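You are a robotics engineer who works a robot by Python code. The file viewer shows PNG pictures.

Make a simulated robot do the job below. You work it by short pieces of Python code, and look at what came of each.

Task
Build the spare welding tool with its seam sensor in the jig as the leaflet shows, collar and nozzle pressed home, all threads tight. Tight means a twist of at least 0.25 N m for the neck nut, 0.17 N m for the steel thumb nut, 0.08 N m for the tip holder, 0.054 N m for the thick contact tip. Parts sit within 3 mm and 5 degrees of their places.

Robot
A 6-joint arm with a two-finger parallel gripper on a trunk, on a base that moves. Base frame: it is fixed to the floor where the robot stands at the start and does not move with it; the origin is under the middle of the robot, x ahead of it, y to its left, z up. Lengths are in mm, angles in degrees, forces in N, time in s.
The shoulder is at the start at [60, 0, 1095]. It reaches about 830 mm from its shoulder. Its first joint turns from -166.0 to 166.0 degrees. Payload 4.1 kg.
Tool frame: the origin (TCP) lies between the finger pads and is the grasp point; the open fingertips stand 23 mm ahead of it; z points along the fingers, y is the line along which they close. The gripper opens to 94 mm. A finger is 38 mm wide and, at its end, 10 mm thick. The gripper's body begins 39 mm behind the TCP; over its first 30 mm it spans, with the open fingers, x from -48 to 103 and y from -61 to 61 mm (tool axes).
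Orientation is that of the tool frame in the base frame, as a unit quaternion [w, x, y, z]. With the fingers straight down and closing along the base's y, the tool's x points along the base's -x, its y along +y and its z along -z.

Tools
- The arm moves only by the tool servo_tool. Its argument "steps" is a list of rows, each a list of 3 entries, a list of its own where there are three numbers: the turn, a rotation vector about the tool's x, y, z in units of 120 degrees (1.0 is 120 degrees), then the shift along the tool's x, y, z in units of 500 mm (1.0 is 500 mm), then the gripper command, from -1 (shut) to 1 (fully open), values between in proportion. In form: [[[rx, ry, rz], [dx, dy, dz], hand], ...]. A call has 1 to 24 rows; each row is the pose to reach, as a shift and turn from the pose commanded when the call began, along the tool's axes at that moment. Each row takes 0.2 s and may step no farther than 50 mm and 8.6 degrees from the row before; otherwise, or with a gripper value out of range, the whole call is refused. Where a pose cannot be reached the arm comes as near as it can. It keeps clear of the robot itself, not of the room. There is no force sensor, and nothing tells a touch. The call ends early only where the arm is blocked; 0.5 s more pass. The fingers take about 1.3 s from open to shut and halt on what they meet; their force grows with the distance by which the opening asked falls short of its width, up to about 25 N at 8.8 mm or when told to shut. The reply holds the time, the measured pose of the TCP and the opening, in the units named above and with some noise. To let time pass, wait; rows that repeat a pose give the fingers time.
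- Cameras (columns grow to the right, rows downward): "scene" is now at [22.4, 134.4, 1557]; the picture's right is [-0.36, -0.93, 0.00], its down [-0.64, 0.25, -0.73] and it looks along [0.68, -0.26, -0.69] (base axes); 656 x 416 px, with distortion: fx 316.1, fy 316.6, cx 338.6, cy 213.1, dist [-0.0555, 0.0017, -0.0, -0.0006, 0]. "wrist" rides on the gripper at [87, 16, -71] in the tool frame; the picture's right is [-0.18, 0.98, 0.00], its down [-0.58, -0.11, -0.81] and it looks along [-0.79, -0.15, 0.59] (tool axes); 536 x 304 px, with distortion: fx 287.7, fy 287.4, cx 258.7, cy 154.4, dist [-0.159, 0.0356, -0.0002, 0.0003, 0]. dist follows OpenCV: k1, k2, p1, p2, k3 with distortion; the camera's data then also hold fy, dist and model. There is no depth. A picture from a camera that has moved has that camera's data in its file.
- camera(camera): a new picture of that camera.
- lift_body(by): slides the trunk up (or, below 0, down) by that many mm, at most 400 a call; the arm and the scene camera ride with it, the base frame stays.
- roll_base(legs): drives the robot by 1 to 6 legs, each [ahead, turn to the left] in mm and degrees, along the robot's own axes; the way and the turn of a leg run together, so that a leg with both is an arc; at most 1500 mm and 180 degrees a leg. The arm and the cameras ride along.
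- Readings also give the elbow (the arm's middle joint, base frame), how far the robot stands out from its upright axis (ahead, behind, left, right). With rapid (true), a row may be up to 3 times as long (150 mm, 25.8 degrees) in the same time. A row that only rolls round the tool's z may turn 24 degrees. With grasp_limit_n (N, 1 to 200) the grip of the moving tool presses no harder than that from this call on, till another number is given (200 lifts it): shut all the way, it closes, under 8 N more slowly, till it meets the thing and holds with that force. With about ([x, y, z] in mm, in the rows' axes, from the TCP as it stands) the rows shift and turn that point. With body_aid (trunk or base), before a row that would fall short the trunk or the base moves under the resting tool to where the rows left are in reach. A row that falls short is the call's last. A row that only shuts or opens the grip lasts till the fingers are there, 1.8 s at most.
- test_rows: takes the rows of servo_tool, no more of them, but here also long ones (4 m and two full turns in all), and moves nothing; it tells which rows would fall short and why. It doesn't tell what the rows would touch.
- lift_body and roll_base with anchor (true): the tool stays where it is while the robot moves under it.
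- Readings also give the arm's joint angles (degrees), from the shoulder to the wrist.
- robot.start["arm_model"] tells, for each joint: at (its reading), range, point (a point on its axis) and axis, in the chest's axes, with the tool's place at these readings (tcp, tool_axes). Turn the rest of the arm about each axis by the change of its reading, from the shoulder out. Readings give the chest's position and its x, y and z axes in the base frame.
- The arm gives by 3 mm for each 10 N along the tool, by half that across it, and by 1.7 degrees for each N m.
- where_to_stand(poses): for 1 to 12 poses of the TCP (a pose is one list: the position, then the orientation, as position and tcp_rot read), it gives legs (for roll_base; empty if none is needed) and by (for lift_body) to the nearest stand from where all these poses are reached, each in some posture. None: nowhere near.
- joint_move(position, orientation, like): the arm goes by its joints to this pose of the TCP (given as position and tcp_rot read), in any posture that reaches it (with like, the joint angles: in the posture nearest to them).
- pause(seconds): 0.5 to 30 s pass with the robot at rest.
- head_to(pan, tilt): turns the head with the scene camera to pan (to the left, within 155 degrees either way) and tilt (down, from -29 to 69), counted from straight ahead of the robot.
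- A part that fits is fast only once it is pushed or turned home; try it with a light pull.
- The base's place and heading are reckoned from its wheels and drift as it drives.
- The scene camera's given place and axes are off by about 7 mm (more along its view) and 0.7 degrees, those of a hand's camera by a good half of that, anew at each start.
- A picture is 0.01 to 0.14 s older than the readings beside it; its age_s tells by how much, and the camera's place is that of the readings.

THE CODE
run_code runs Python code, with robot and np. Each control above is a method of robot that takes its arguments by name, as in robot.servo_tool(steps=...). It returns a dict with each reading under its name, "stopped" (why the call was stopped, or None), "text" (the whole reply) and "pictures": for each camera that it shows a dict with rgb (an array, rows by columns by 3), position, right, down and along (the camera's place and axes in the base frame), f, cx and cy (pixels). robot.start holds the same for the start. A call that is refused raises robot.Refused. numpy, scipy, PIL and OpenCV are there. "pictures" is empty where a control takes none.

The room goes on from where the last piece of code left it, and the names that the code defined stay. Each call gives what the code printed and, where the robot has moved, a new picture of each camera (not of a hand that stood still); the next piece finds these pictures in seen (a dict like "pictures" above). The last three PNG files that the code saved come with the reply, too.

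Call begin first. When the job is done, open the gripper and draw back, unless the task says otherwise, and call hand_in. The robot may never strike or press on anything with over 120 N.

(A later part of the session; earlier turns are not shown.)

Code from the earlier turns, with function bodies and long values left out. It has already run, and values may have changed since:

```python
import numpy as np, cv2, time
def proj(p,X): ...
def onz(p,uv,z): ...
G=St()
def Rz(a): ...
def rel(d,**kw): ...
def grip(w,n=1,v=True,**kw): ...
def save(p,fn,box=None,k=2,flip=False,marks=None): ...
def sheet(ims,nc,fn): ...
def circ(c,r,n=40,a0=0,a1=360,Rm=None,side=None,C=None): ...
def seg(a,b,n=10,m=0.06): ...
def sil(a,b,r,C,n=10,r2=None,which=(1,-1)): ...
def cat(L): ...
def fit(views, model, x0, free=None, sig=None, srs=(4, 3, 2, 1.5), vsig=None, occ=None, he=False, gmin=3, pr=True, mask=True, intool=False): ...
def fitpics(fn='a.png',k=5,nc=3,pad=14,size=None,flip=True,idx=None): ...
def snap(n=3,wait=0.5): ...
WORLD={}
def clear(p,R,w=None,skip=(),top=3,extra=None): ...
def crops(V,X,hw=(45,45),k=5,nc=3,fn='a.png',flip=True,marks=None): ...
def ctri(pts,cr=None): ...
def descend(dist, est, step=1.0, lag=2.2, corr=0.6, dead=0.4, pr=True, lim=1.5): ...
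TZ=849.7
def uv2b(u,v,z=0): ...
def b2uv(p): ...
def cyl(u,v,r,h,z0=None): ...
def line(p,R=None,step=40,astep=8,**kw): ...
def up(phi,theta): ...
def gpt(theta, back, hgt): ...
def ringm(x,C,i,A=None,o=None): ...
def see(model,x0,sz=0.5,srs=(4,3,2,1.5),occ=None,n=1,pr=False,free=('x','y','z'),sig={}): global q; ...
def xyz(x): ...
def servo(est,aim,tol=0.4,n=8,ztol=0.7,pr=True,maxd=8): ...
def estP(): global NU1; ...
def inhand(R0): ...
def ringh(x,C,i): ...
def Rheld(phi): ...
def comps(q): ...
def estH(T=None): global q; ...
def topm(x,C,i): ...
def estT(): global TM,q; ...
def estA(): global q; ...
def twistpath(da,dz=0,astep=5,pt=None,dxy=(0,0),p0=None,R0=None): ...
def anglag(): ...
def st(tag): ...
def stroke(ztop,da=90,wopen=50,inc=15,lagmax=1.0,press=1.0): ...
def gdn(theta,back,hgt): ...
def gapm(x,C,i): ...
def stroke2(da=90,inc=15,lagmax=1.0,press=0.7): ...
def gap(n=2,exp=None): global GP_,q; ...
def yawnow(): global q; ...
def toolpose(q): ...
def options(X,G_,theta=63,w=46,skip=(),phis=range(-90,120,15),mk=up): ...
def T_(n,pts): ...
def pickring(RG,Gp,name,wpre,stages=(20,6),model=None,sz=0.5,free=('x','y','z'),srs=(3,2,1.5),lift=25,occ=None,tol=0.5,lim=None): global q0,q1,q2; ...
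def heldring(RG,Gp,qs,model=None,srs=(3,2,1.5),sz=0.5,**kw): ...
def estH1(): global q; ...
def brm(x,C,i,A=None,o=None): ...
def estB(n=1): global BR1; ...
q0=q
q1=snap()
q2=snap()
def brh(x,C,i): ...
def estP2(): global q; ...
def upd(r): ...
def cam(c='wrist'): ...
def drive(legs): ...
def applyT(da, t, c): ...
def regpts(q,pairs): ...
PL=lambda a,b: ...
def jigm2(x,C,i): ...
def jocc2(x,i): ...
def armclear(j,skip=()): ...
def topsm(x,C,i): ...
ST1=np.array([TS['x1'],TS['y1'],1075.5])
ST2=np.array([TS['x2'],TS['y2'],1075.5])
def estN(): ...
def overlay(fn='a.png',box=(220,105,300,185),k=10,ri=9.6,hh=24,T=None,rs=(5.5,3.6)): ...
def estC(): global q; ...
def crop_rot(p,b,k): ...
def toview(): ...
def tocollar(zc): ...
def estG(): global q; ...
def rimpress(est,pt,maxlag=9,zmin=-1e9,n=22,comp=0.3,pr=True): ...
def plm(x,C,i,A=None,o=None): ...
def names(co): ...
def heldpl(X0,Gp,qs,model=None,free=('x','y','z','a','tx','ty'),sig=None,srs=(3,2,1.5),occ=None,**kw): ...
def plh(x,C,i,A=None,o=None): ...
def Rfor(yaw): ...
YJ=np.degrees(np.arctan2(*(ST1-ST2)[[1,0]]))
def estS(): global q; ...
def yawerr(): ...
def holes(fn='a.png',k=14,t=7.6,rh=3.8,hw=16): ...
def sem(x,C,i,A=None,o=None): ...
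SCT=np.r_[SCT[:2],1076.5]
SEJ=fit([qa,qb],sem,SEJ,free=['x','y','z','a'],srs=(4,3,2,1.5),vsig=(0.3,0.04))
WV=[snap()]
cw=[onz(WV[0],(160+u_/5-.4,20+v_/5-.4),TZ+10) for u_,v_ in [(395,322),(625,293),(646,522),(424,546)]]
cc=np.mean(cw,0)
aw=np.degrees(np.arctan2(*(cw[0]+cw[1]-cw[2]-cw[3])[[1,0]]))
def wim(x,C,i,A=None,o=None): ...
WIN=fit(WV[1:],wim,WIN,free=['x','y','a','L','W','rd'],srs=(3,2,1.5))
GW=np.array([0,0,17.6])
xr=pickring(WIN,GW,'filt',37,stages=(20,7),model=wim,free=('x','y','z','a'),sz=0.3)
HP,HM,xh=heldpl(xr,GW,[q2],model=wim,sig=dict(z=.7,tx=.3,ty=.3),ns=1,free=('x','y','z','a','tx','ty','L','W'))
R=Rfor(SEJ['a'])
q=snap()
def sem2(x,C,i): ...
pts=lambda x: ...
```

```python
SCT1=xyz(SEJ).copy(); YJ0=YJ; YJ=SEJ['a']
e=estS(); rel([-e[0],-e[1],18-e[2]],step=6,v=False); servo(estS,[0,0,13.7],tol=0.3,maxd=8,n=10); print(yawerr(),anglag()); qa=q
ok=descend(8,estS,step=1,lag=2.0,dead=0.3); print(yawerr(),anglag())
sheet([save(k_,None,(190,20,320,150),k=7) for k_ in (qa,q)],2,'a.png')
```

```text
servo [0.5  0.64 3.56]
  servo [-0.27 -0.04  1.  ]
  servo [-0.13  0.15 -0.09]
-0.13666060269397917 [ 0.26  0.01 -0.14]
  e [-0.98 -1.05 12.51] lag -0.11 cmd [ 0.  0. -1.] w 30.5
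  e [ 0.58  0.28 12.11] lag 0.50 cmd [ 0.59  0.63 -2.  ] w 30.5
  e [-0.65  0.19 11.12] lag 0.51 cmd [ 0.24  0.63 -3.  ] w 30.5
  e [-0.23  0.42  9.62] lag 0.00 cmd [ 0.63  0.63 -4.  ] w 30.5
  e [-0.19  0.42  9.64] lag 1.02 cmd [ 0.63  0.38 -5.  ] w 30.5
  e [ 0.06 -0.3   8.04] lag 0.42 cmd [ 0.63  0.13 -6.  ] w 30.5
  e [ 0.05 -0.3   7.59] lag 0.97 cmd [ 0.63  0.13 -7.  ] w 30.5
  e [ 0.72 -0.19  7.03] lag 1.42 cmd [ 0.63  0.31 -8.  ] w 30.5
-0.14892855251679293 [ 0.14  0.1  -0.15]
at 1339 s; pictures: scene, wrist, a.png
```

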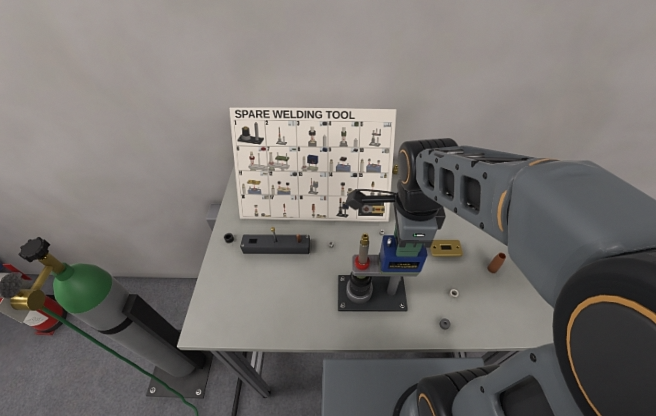

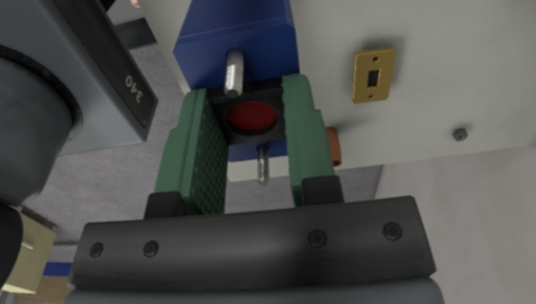

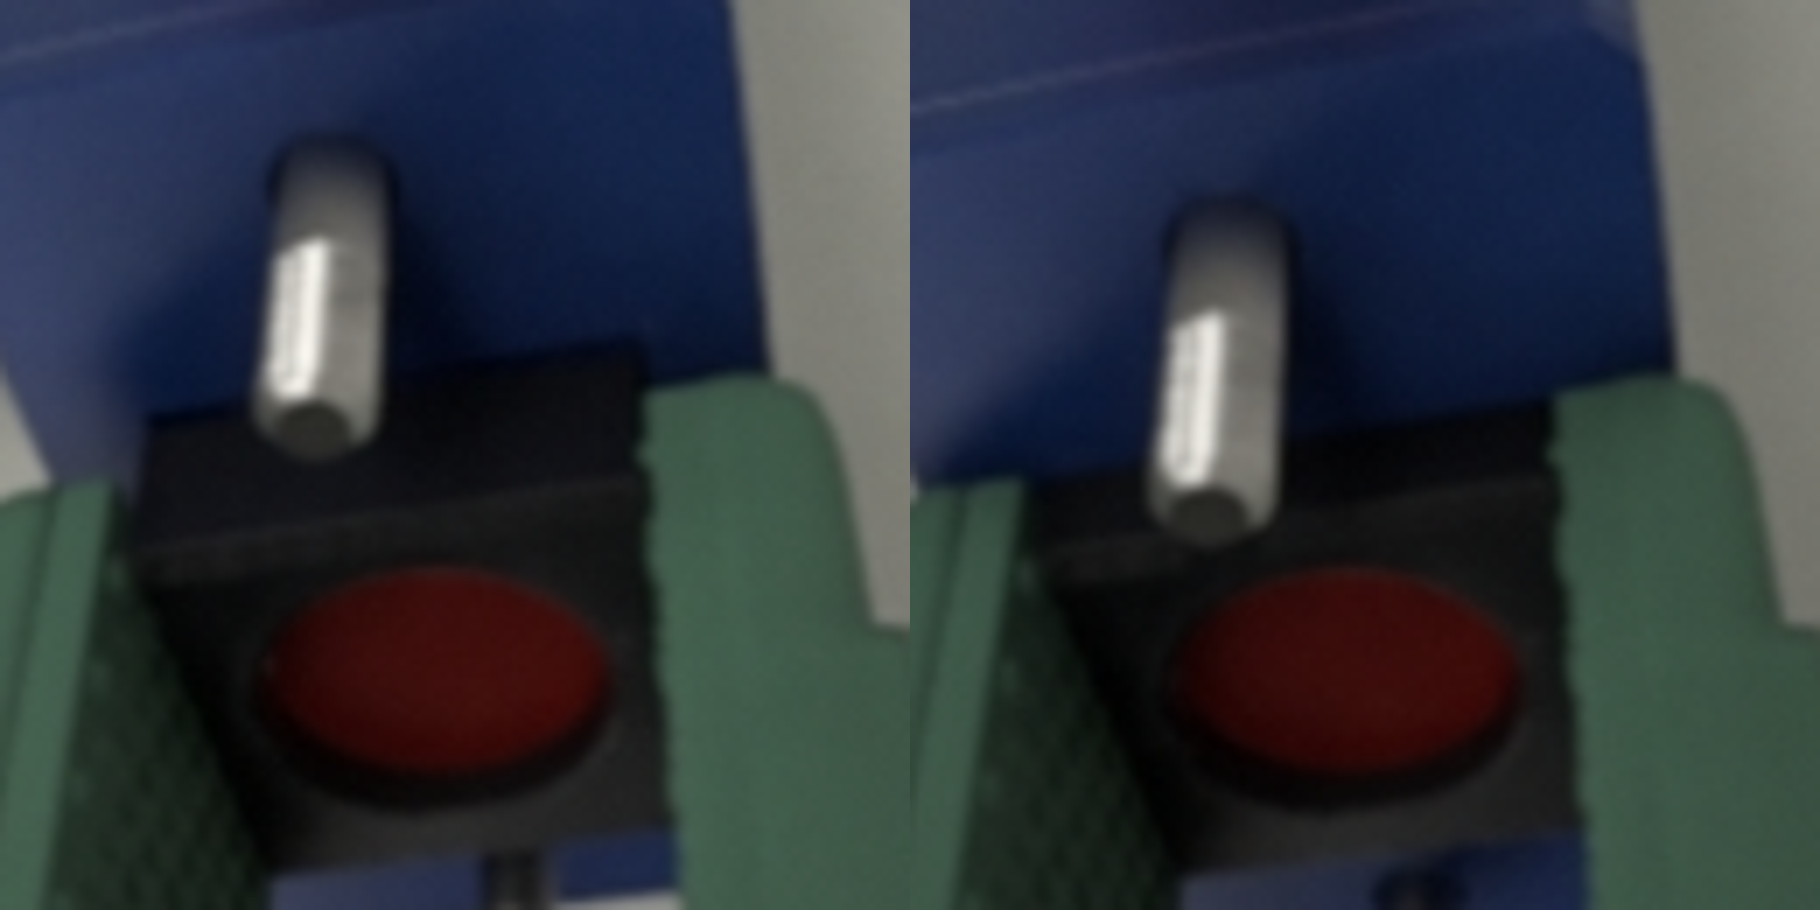

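```python
ok=descend(2,estS,step=1,lag=2.0,dead=0.5)
rel([0,0,2.5],v=False); grip(42,v=False); YJ=YJ0
line(G.cp+[0,0,45],minc=1,step=10); qa=snap()
WJ=dict(WIN); WJ.update(x=SEJ['x'],y=SEJ['y'],z=1060,a=SEJ['a'])
WORLD['filt']=('b',np.r_[SCT[:2],1055.],Rz(YJ),np.array([16,16,5.]))
sheet([save(qa,None,(170,0,340,130),k=7,marks=proj(qa,wim(WJ,qa['position'],0)[0]))],1,'b.png')
for nm,(u_,v_) in dict(sp1=(651.5,-91.5),sp2=(692,-231)).items():
    print(nm); options(uv2b(u_,v_,TZ+9),gpt(63,3,7),63,w=28,skip=(nm,),phis=range(60,150,15))
for S_ in (ST1,ST2):
    print('stud'); options(np.r_[S_[:2],1062],gpt(63,3,7),63,w=22,skip=(),phis=range(45,165,15))
```

```text
e [ 0.55 -0.26  7.01] lag 0.98 cmd [-0.43  0.   -1.  ] w 30.5
  e [ 0.54 -0.26  7.01] lag 1.98 cmd [-0.76  0.   -2.  ] w 30.5
sp1
60 [(-13.0, 'red'), (-12.2, 'sensor')] (array([-12.,  45., 129., 144.,  58.,   4.]), (-60.4, 'sensor/arm'))
75 [(-5.8, 'bracket'), (-5.2, 'post')] (array([ -7.,  47., 123., 121.,  57.,  10.]), (-34.2, 'sensor/arm'))
90 [(22.6, 'rack'), (24.1, 'bracket')] (array([ -4.,  49., 115.,  99.,  59.,  18.]), (-5.1, 'sensor/arm'))
105 [(25.1, 'leaflet'), (27.2, 'rack')] (array([ -3.,  52., 105.,  81.,  65.,  25.]), (22.6, 'sensor/arm'))
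120 [(14.8, 'leaflet'), (21.9, 'rack')] (array([-4., 56., 95., 66., 72., 29.]), (23.2, 'leaflet/arm'))
135 [(-13.2, 'leaflet'), (1.7, 'wedge')] (array([-5., 61., 84., 54., 82., 31.]), (-10.8, 'leaflet/arm'))
sp2
60 [(11.4, 'leaflet'), (22.8, 'gold')] (array([ 11.,  47., 121., 116.,  57.,  12.]), (20.8, 'sensor/arm'))
75 [(9.2, 'leaflet'), (12.0, 'gold')] (array([ 14.,  50., 113.,  95.,  60.,  20.]), (37.5, 'gold/arm'))
90 [(8.2, 'leaflet'), (11.9, 'gold')] (array([ 15.,  53., 103.,  77.,  66.,  26.]), (37.5, 'gold/arm'))
105 [(6.5, 'leaflet'), (11.8, 'wedge')] (array([14., 58., 92., 63., 74., 30.]), (44.3, 'gold/arm'))
120 [(-2.9, 'leaflet'), (0.3, 'wedge')] (array([12., 62., 81., 52., 84., 32.]), (57.5, 'table/arm'))
135 [(-15.4, 'leaflet'), (-9.9, 'wedge')] (array([ 9., 68., 69., 42., 94., 31.]), (35.9, 'st2/arm'))
stud
90 [(1.6, 'filt'), (1.8, 'sensor')] (array([ 20.,  -1., 144.,  68.,  72.,  39.]), (85.2, 'st2/arm'))
105 [(1.8, 'sensor'), (3.1, 'filt')] (array([ 18.,   6., 136.,  59.,  80.,  37.]), (83.2, 'st2/arm'))
120 [(1.6, 'filt'), (1.8, 'sensor')] (array([ 14.,  11., 128.,  50.,  87.,  34.]), (86.0, 'st2/arm'))
135 [(-0.6, 'filt'), (1.8, 'sensor')] (array([ 10.,  17., 120.,  42.,  94.,  31.]), (93.2, 'st2/arm'))
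150 [(-2.5, 'filt'), (1.8, 'sensor')] (array([  6.,  21., 114.,  34., 100.,  26.]), (100.7, 'sensor/arm'))
stud
75 [(0.0, 'filt'), (1.8, 'sensor')] (array([ 33.,  -4., 147.,  70.,  71.,  39.]), (131.2, 'sensor/arm'))
90 [(1.8, 'sensor'), (3.7, 'filt')] (array([ 31.,   3., 139.,  60.,  79.,  37.]), (133.0, 'st2/arm'))
105 [(1.8, 'sensor'), (6.7, 'filt')] (array([ 28.,   9., 131.,  51.,  86.,  34.]), (132.9, 'st2/arm'))
120 [(1.8, 'sensor'), (2.9, 'filt')] (array([ 24.,  14., 124.,  43.,  93.,  31.]), (132.8, 'st2/arm'))
135 [(-0.6, 'filt'), (1.8, 'sensor')] (array([ 19.,  19., 117.,  35.,  99.,  27.]), (130.4, 'sensor/arm'))
150 [(-3.6, 'filt'), (1.8, 'sensor')] (array([ 14.,  22., 112.,  27., 104.,  21.]), (127.2, 'sensor/arm'))
at 1344 s; pictures: scene, wrist, b.png
```

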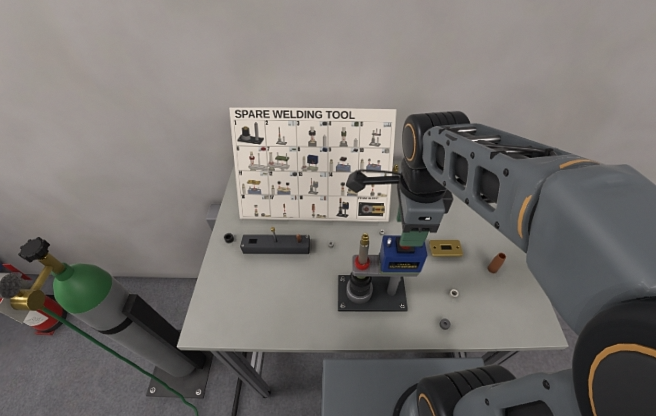

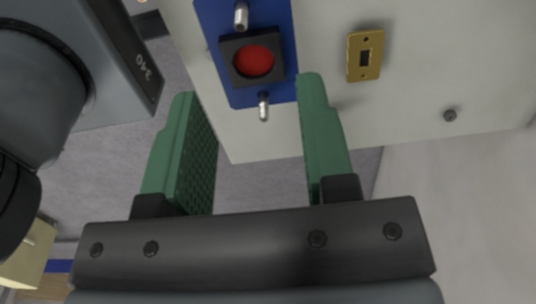

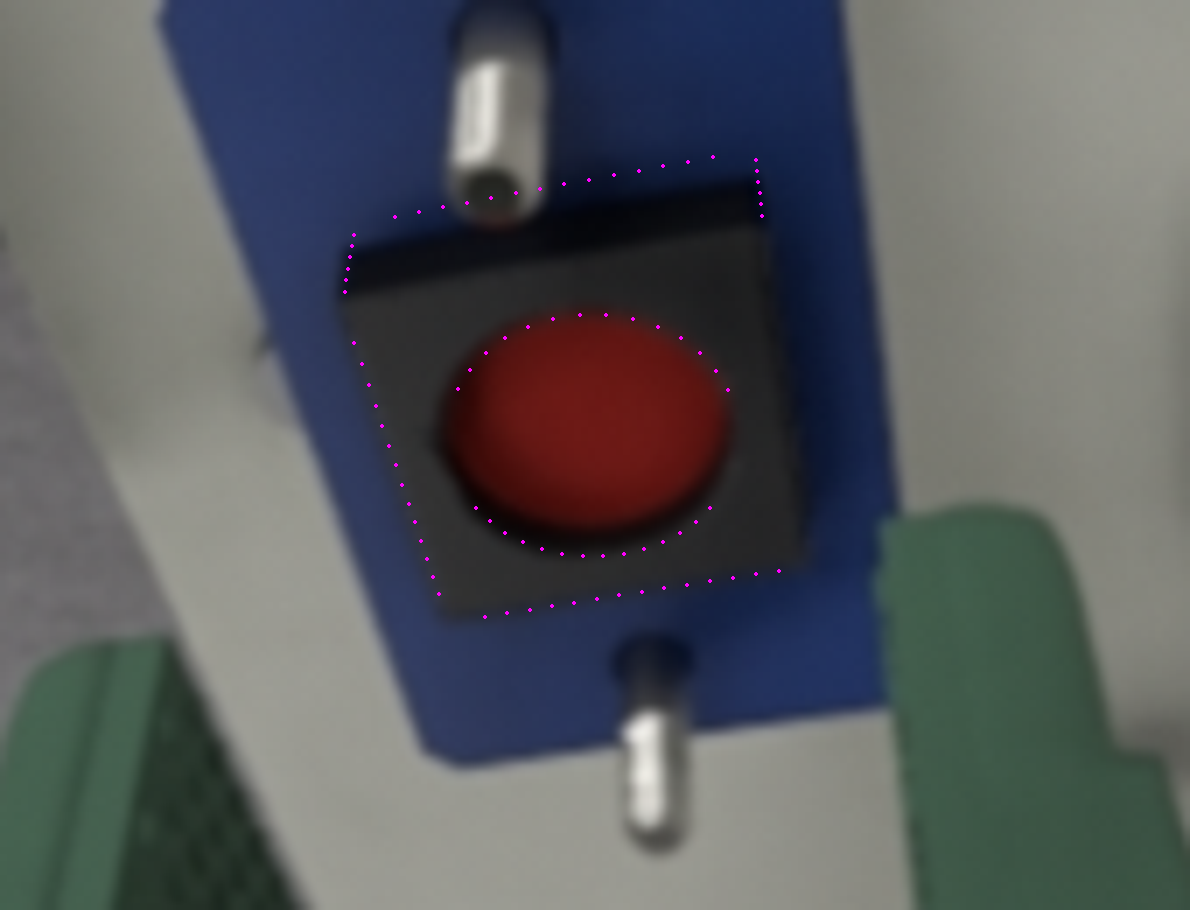

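```python
S1_=uv2b(651.5,-91.5,TZ+8.5)
line(G.cp+[0,0,40],minc=5); grip(30,v=False)
R=up(YJ,30); line(S1_+[0,0,260]-R@gpt(30,0,0),R,minc=15); line(S1_+[0,0,45]-R@gpt(30,-10,0),R,minc=10); PV=[snap()]
R=up(YJ,0); line(S1_+[0,0,50],R,minc=10); PV.append(snap())
crops(PV,S1_,hw=(30,30),k=12,nc=2)
```

```text
at 1351 s; pictures: scene, wrist, a.png
```

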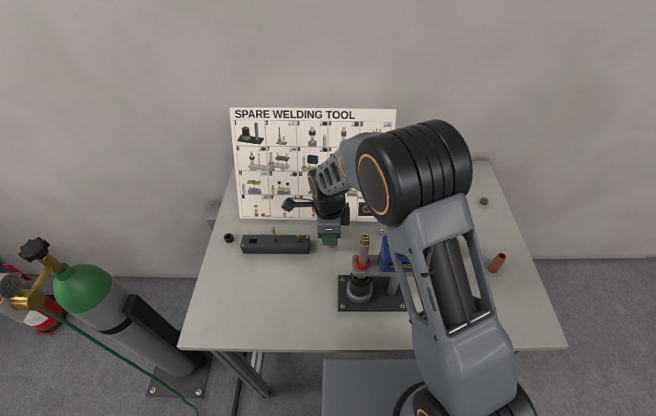

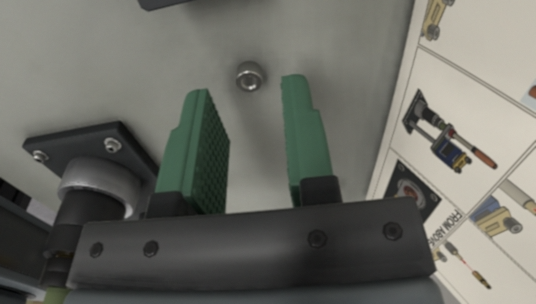

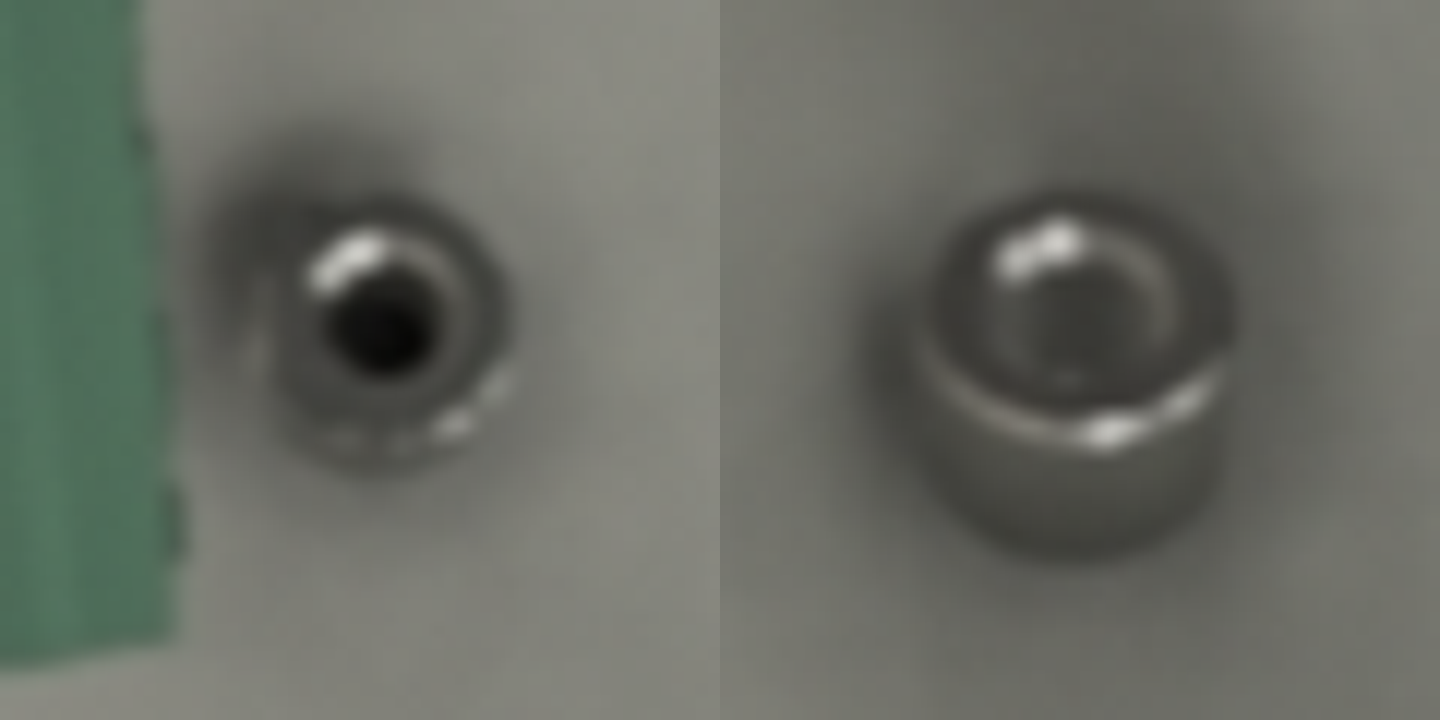

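```python
t_=ctri([(385,320),(1083,310)]); print(t_)
t_=t_[0] if isinstance(t_,tuple) else t_
SP=dict(x=t_[0],y=t_[1],z=t_[2],r=7,h=t_[2]-TZ,ri=0)
SP=fit(PV,ringm,SP,free=['x','y','z','r','h'],srs=(2.5,2,1.5),vsig=(0.3,0.04)); fitpics(k=14,nc=2)
```

```text
(array([654.16,  61.07, 859.96]), [0.39, 0.39])
x=654.35(0.22) y=60.85(0.49) z=859.81(0.89) r=7.06(0.09) h=9.51(0.34) | n 125 med 0.11
view corr [[ 0.36  0.02 -0.04  0.   -0.01 -0.  ]
 [-0.36 -0.02  0.04 -0.    0.01 -0.  ]]
at 1351 s; pictures: a.png
```

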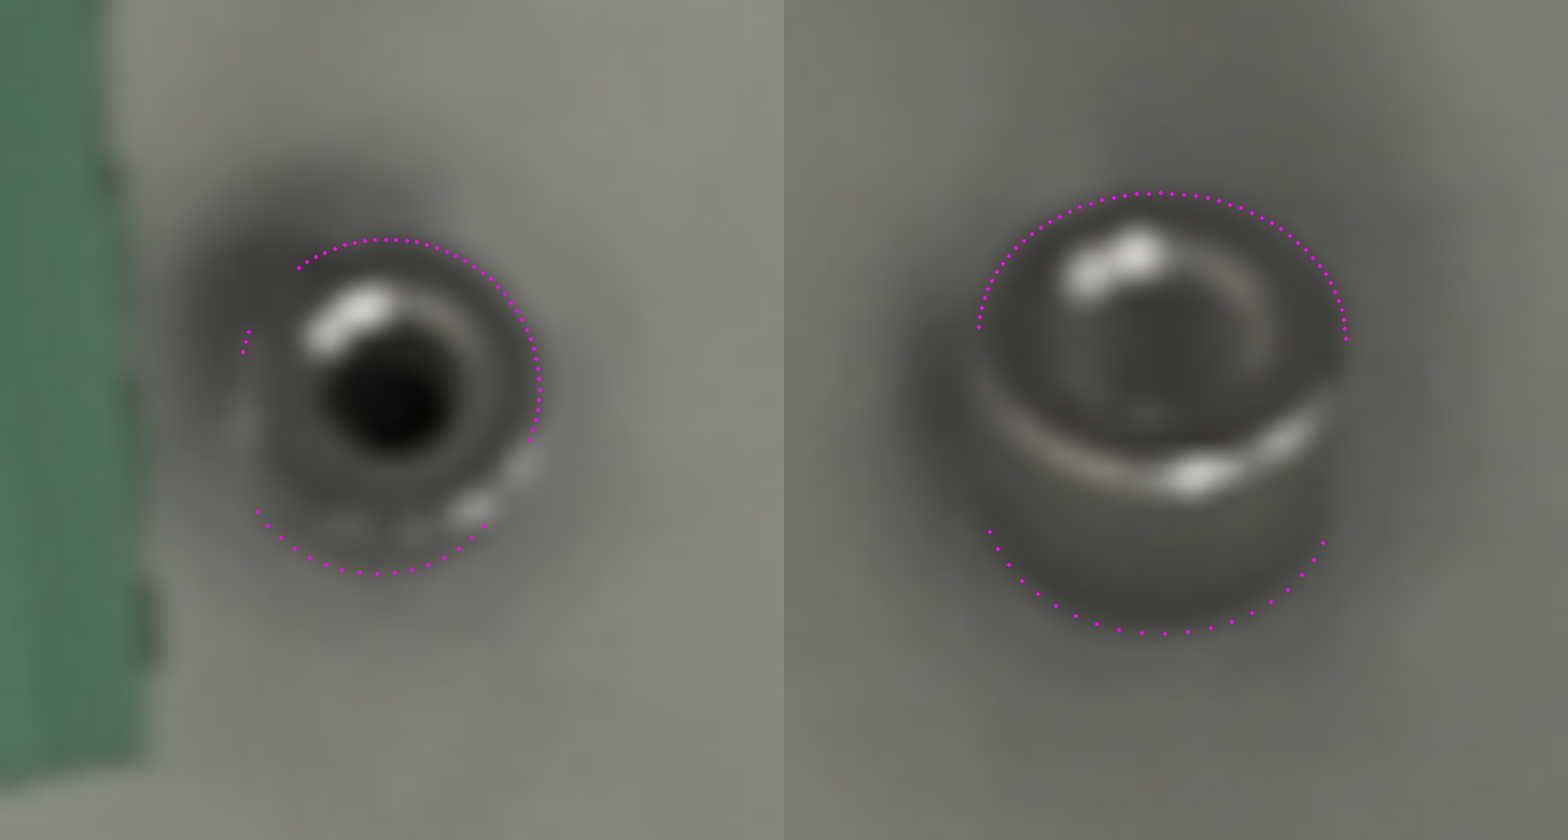

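```python
SP.update(z=859.6,h=9.7); GSP=np.array([-8,0,15.1])
xr=pickring(SP,GSP,'sp1',20,stages=(20,6),sz=0.2,srs=(2.5,2,1.5))
HP,HA=heldring(SP,GSP,[q2],sz=0.4); print(HP,HA); fitpics(k=12,fn='b.png')
sheet([save(k_,None,(210,70,310,170),k=6) for k_ in (q0,q1,q2)],3,'a.png')
```

```text
at [-0.94 -0.27 -0.16] [653.63  61.32 859.57]
grip p [651.06  69.72 874.7 ] yaw -76.7 w 12.6 e [1.52 2.97 0.26] ea [-0.02  0.16 -0.02] j [-25.   42.3 101.2   0.1  36.5 115.1]
x=0.53(0.13) y=-0.23(0.47) z=-0.04(0.39) | n 25 med 0.08
[-8.35  0.47 15.14] [-0. -0. -1.]
at 1369 s; pictures: scene, wrist, b.png, a.png
```

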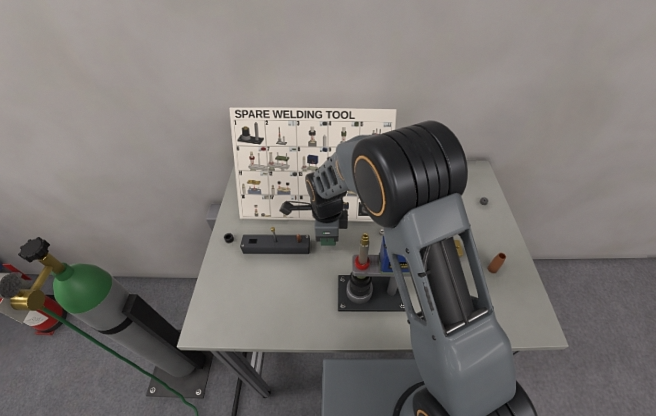

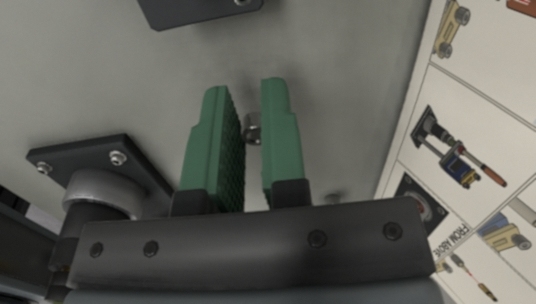

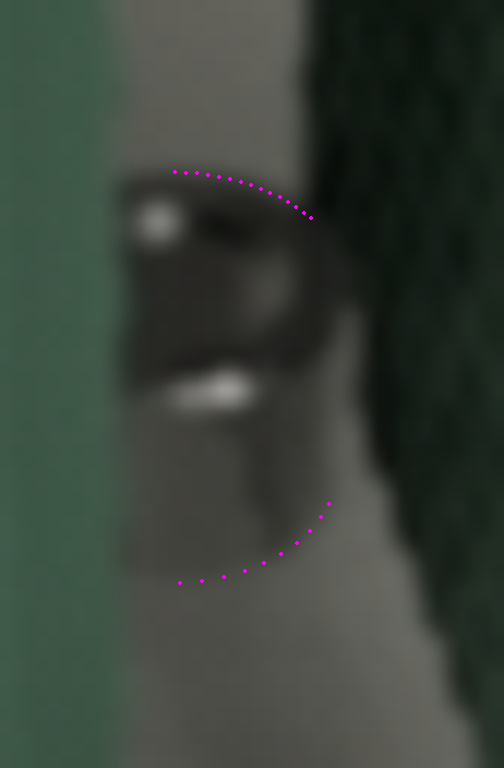

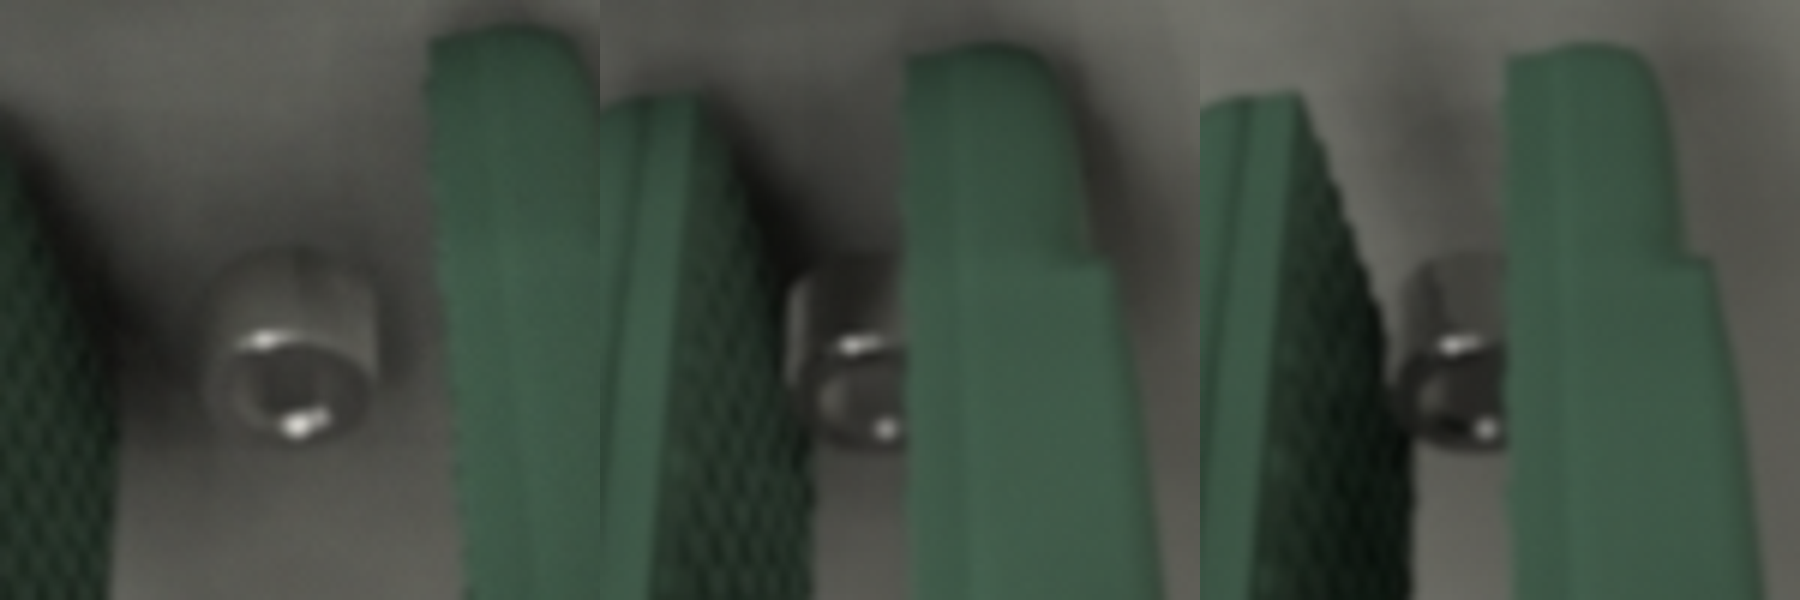

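```python
HP[1]=0.1; HA=np.array([0,0,-1.])
def stm(x,C,i):
    o=xyz(x); return cat([circ(o,x['rt'],16),sil(o-[0,0,3],o-[0,0,x['ln']],x['r'],C,12)])
S1=dict(x=ST1[0]+.4,y=ST1[1]+.1,z=1076.5,rt=1.9,r=3,ln=12); S2=dict(S1); S2.update(x=ST2[0]+.4,y=ST2[1]+.1)
R=up(YJ,0)
line(np.r_[G.cp[:2],1140],minc=8); line(xyz(S1)+[0,0,50]-R@HP,R,minc=15); line(xyz(S1)+[0,0,30]-R@HP,R,minc=8,step=10); qa=snap()
sheet([save(qa,None,(200,30,300,150),k=8,marks=proj(qa,stm(S1,qa['position'],0)[0])),save(qa,None,(200,30,300,150),k=8)],2,'a.png')
```

```text
at 1374 s; pictures: scene, wrist, a.png
```

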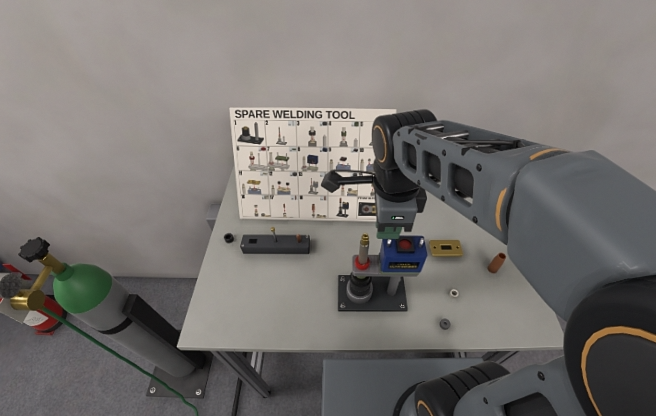

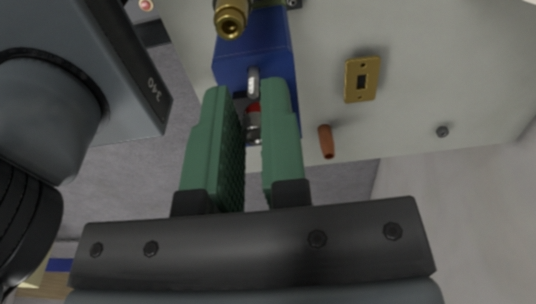

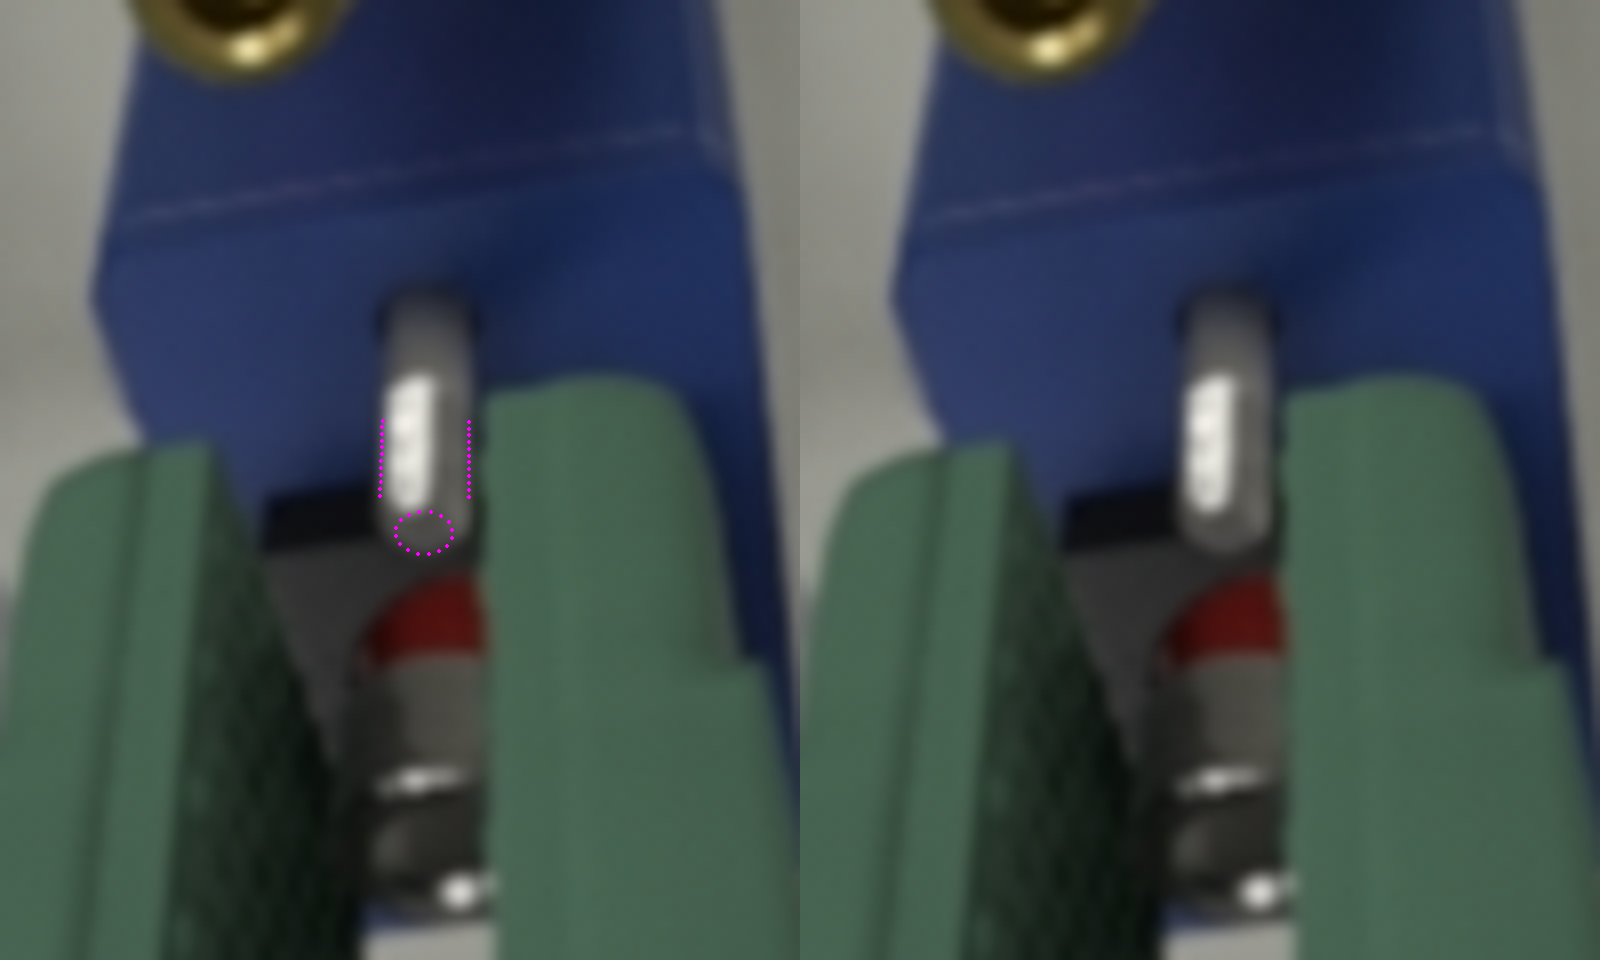

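```python
SCT1=xyz(S1)
print(clear(SCT1+[0,0,-13.7]-R@HP,R,14,()))
e=estS(); rel([-e[0],-e[1],17-e[2]],step=6,v=False); servo(estS,[0,0,12],tol=0.4,maxd=8,pr=False)
ok=descend(9,estS,step=1.3,lag=2.0)
if ok: ok=descend(13,estS,step=2.6,lag=2.2)
if ok: ok=descend(7,estS,step=1,lag=1.8)
sheet([save(q,None,(200,50,320,170),k=8)],1,'a.png')
```

```text
[(1.9, 'sensor'), (3.3, 'filt'), (4.1, 'st1')]
  e [-0.4   0.76 10.63] lag 0.43 cmd [ 0.    0.   -1.29] w 12.6
  e [-0.4  -0.19  9.41] lag 0.49 cmd [ 0.24 -0.45 -2.57] w 12.6
  e [-0.24 -0.06  8.31] lag 0.68 cmd [ 0.24 -0.45 -3.86] w 12.6
  e [-0.43  0.22  7.16] lag 0.82 cmd [ 0.24 -0.45 -5.14] w 12.6
  e [-0.25 -0.94  5.92] lag 0.86 cmd [ 0.5  -0.45 -6.43] w 12.6
  e [-0.64  0.01  4.81] lag 1.04 cmd [ 0.5   0.11 -7.71] w 12.6
  e [-0.6   0.03  2.86] lag 0.38 cmd [ 0.89  0.11 -9.  ] w 12.6
  e [0.9  0.64 0.1 ] lag -0.18 cmd [ 0.35  0.   -2.6 ] w 12.6
  e [ 0.66  0.54 -1.08] lag 1.24 cmd [-0.19 -0.38 -5.2 ] w 12.6
  e [ 0.16 -0.24 -4.26] lag 0.66 cmd [-0.59 -0.71 -7.8 ] w 12.6
  e [ 0.77  0.27 -7.9 ] lag -0.38 cmd [ -0.59  -0.71 -10.4 ] w 12.6
  e [-0.42 -0.33 -9.81] lag 0.31 cmd [ -1.05  -0.71 -13.  ] w 12.6
  e [ -0.4   -0.11 -11.62] lag -0.49 cmd [ 0.25  0.   -1.  ] w 12.6
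  e [ -0.13  -0.1  -11.72] lag 0.41 cmd [ 0.25  0.   -2.  ] w 12.6
  e [ -0.4    0.07 -13.31] lag -0.18 cmd [ 0.25  0.   -3.  ] w 12.6
  e [ -0.21  -0.25 -13.61] lag 0.53 cmd [ 0.49  0.   -4.  ] w 12.6
  e [  0.49   0.17 -13.61] lag 1.52 cmd [ 0.49  0.   -5.  ] w 12.6
  e [ -0.01   0.09 -13.97] lag 2.16 cmd [ 0.19  0.   -6.  ] w 12.6
  lagging: stop
at 1396 s; pictures: scene, wrist, a.png
```

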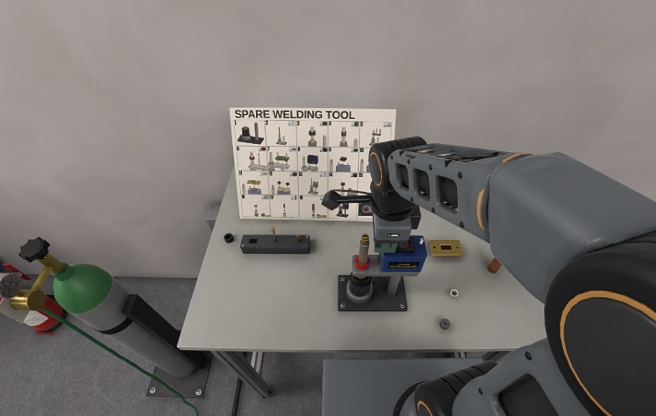

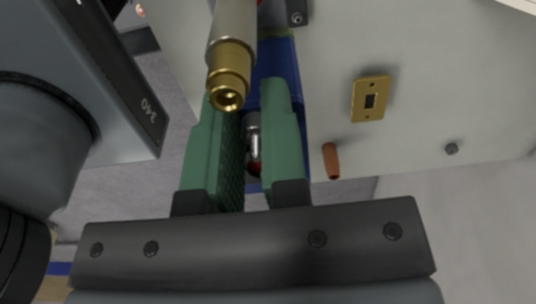

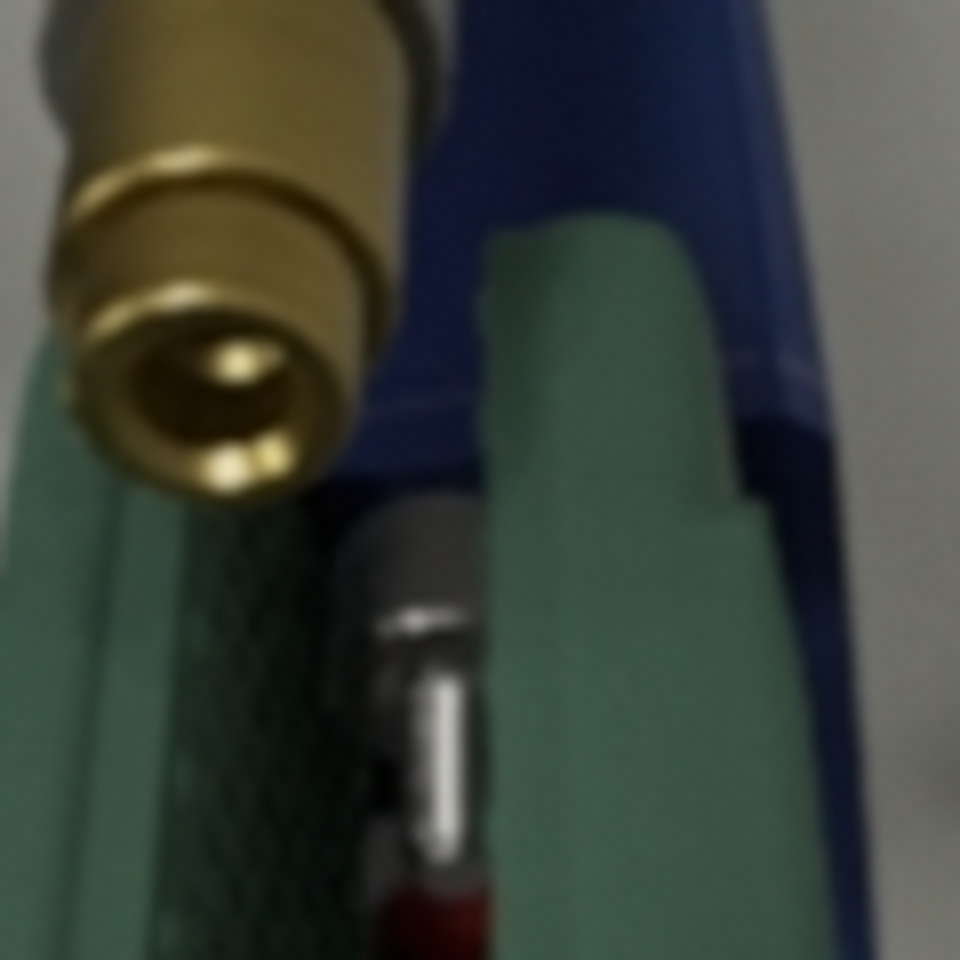

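```python
rel([0,0,2.2],v=False); grip(26,v=False); line(G.cp+[0,0,25],minc=1,step=8,skip=('sensor',)); line(np.r_[G.cp[:2],1140],minc=5)
WORLD['spa']=('c',S1['x'],S1['y'],7,1053,1063) if False else cyl(*b2uv(xyz(S1))[:2],7,1063-TZ); print(WORLD['spa'],WORLD['st1'])
S2_=uv2b(692,-231,TZ+9.8); GSP=np.array([8,0,15.1]); R=up(YJ,0)
print(clear(S2_-R@GSP,R,26,('sp2','table')))
line(S2_+[0,0,270]-R@GSP,R,minc=10); line(S2_+[0,0,40]-R@GSP,R,minc=8); PV=[snap()]
crops(PV,S2_,hw=(30,30),k=12,nc=2)
```

```text
('c', np.float64(548.0246464591266), np.float64(-82.86108611705532), 7, 849.7, 1063.0) ('c', np.float64(548.0352459198685), np.float64(-83.09176482473544), 3, 980, 1075)
[(8.9, 'leaflet'), (11.7, 'wedge'), (89.0, 'gold')]
at 1403 s; pictures: scene, wrist, a.png
```

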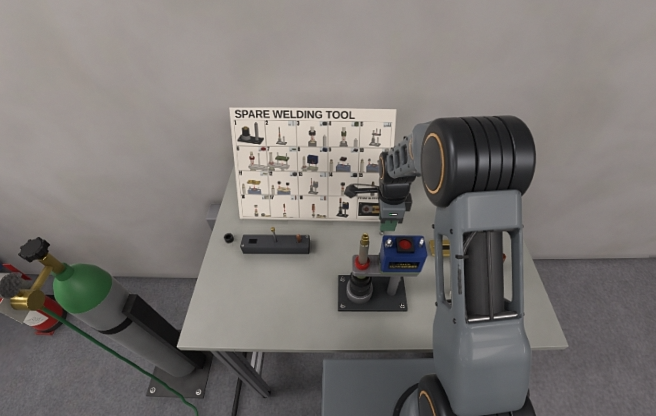

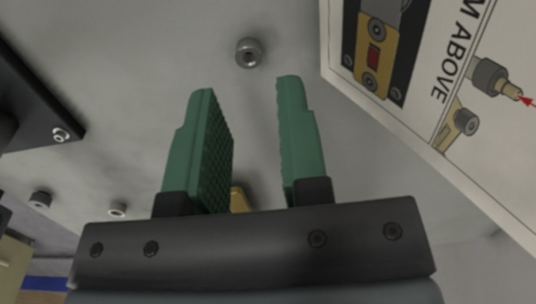

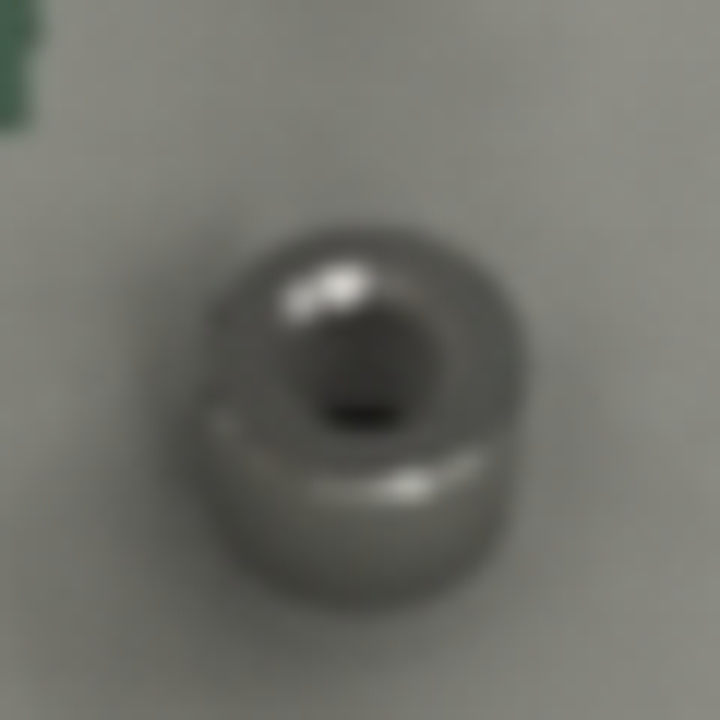

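```python
SP2=dict(SP); SP2.update(x=S2_[0],y=S2_[1]); SP2=see(ringm,SP2,sz=0.2,srs=(3,2,1.5),pr=True)
for phi in range(103,215,15): print(phi,clear(xyz(SP2)-up(phi,0)@GSP,up(phi,0),26,('sp2','table')))
```

```text
x=726.33(0.06) y=-63.68(0.15) z=859.57(0.19) | n 68 med 0.12
103 [(9.3, 'leaflet'), (11.9, 'wedge'), (89.3, 'gold')]
118 [(3.5, 'leaflet'), (6.3, 'wedge'), (84.4, 'gold')]
133 [(0.4, 'leaflet'), (4.7, 'wedge'), (75.6, 'gold')]
148 [(-1.2, 'leaflet'), (6.0, 'wedge'), (71.5, 'gold')]
163 [(-0.7, 'leaflet'), (11.7, 'wedge'), (66.3, 'body')]
178 [(1.7, 'leaflet'), (21.7, 'wedge'), (55.5, 'bracket')]
193 [(5.5, 'leaflet'), (26.0, 'wedge'), (48.8, 'bracket')]
208 [(1.1, 'leaflet'), (24.7, 'wedge'), (47.5, 'bracket')]
at 1404 s; pictures: scene, wrist
```

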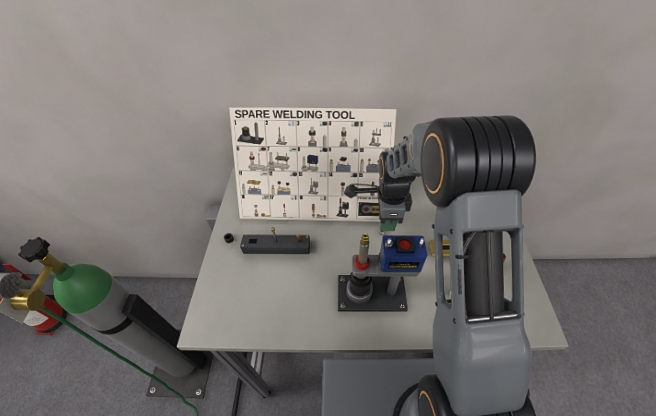

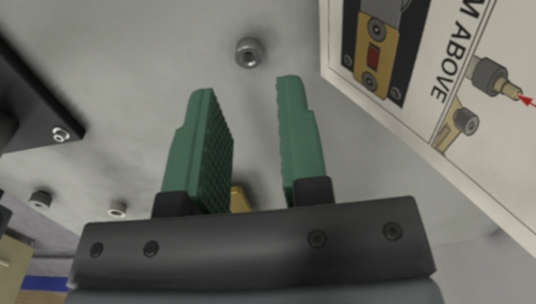

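```python
grip(23,v=False)
xr=pickring(SP2,GSP,'sp2',19,stages=(20,6),sz=0.2,srs=(2.5,2,1.5))
HP,HA=heldring(SP,GSP,[q2],sz=0.4); print(HP,HA); fitpics(k=12,fn='b.png'); HP[1]=0.1
R=up(YJ,0)
line(np.r_[G.cp[:2]+[-12,-3],1140],minc=6); line(xyz(S2)+[0,0,50]-R@HP,R,minc=12); line(xyz(S2)+[0,0,30]-R@HP,R,minc=8,step=10); qa=snap()
sheet([save(qa,None,(200,10,300,130),k=8,marks=proj(qa,stm(S2,qa['position'],0)[0])),save(qa,None,(200,10,300,130),k=8)],2,'a.png')
```

```text
at [ 0.21  0.22 -0.52] [725.86 -63.5  859.53]
grip p [727.6  -70.44 875.9 ] yaw -76.7 w 12.8 e [0.45 1.65 0.91] ea [ 0.07  0.09 -0.02] j [ -5.3  42.3 101.1   0.   36.6  95.6]
x=0.38(0.14) y=0.22(0.40) z=-0.30(0.38) | n 36 med 0.19
[ 8.12  0.42 15.4 ] [-0.  0. -1.]
at 1424 s; pictures: scene, wrist, b.png, a.png
```

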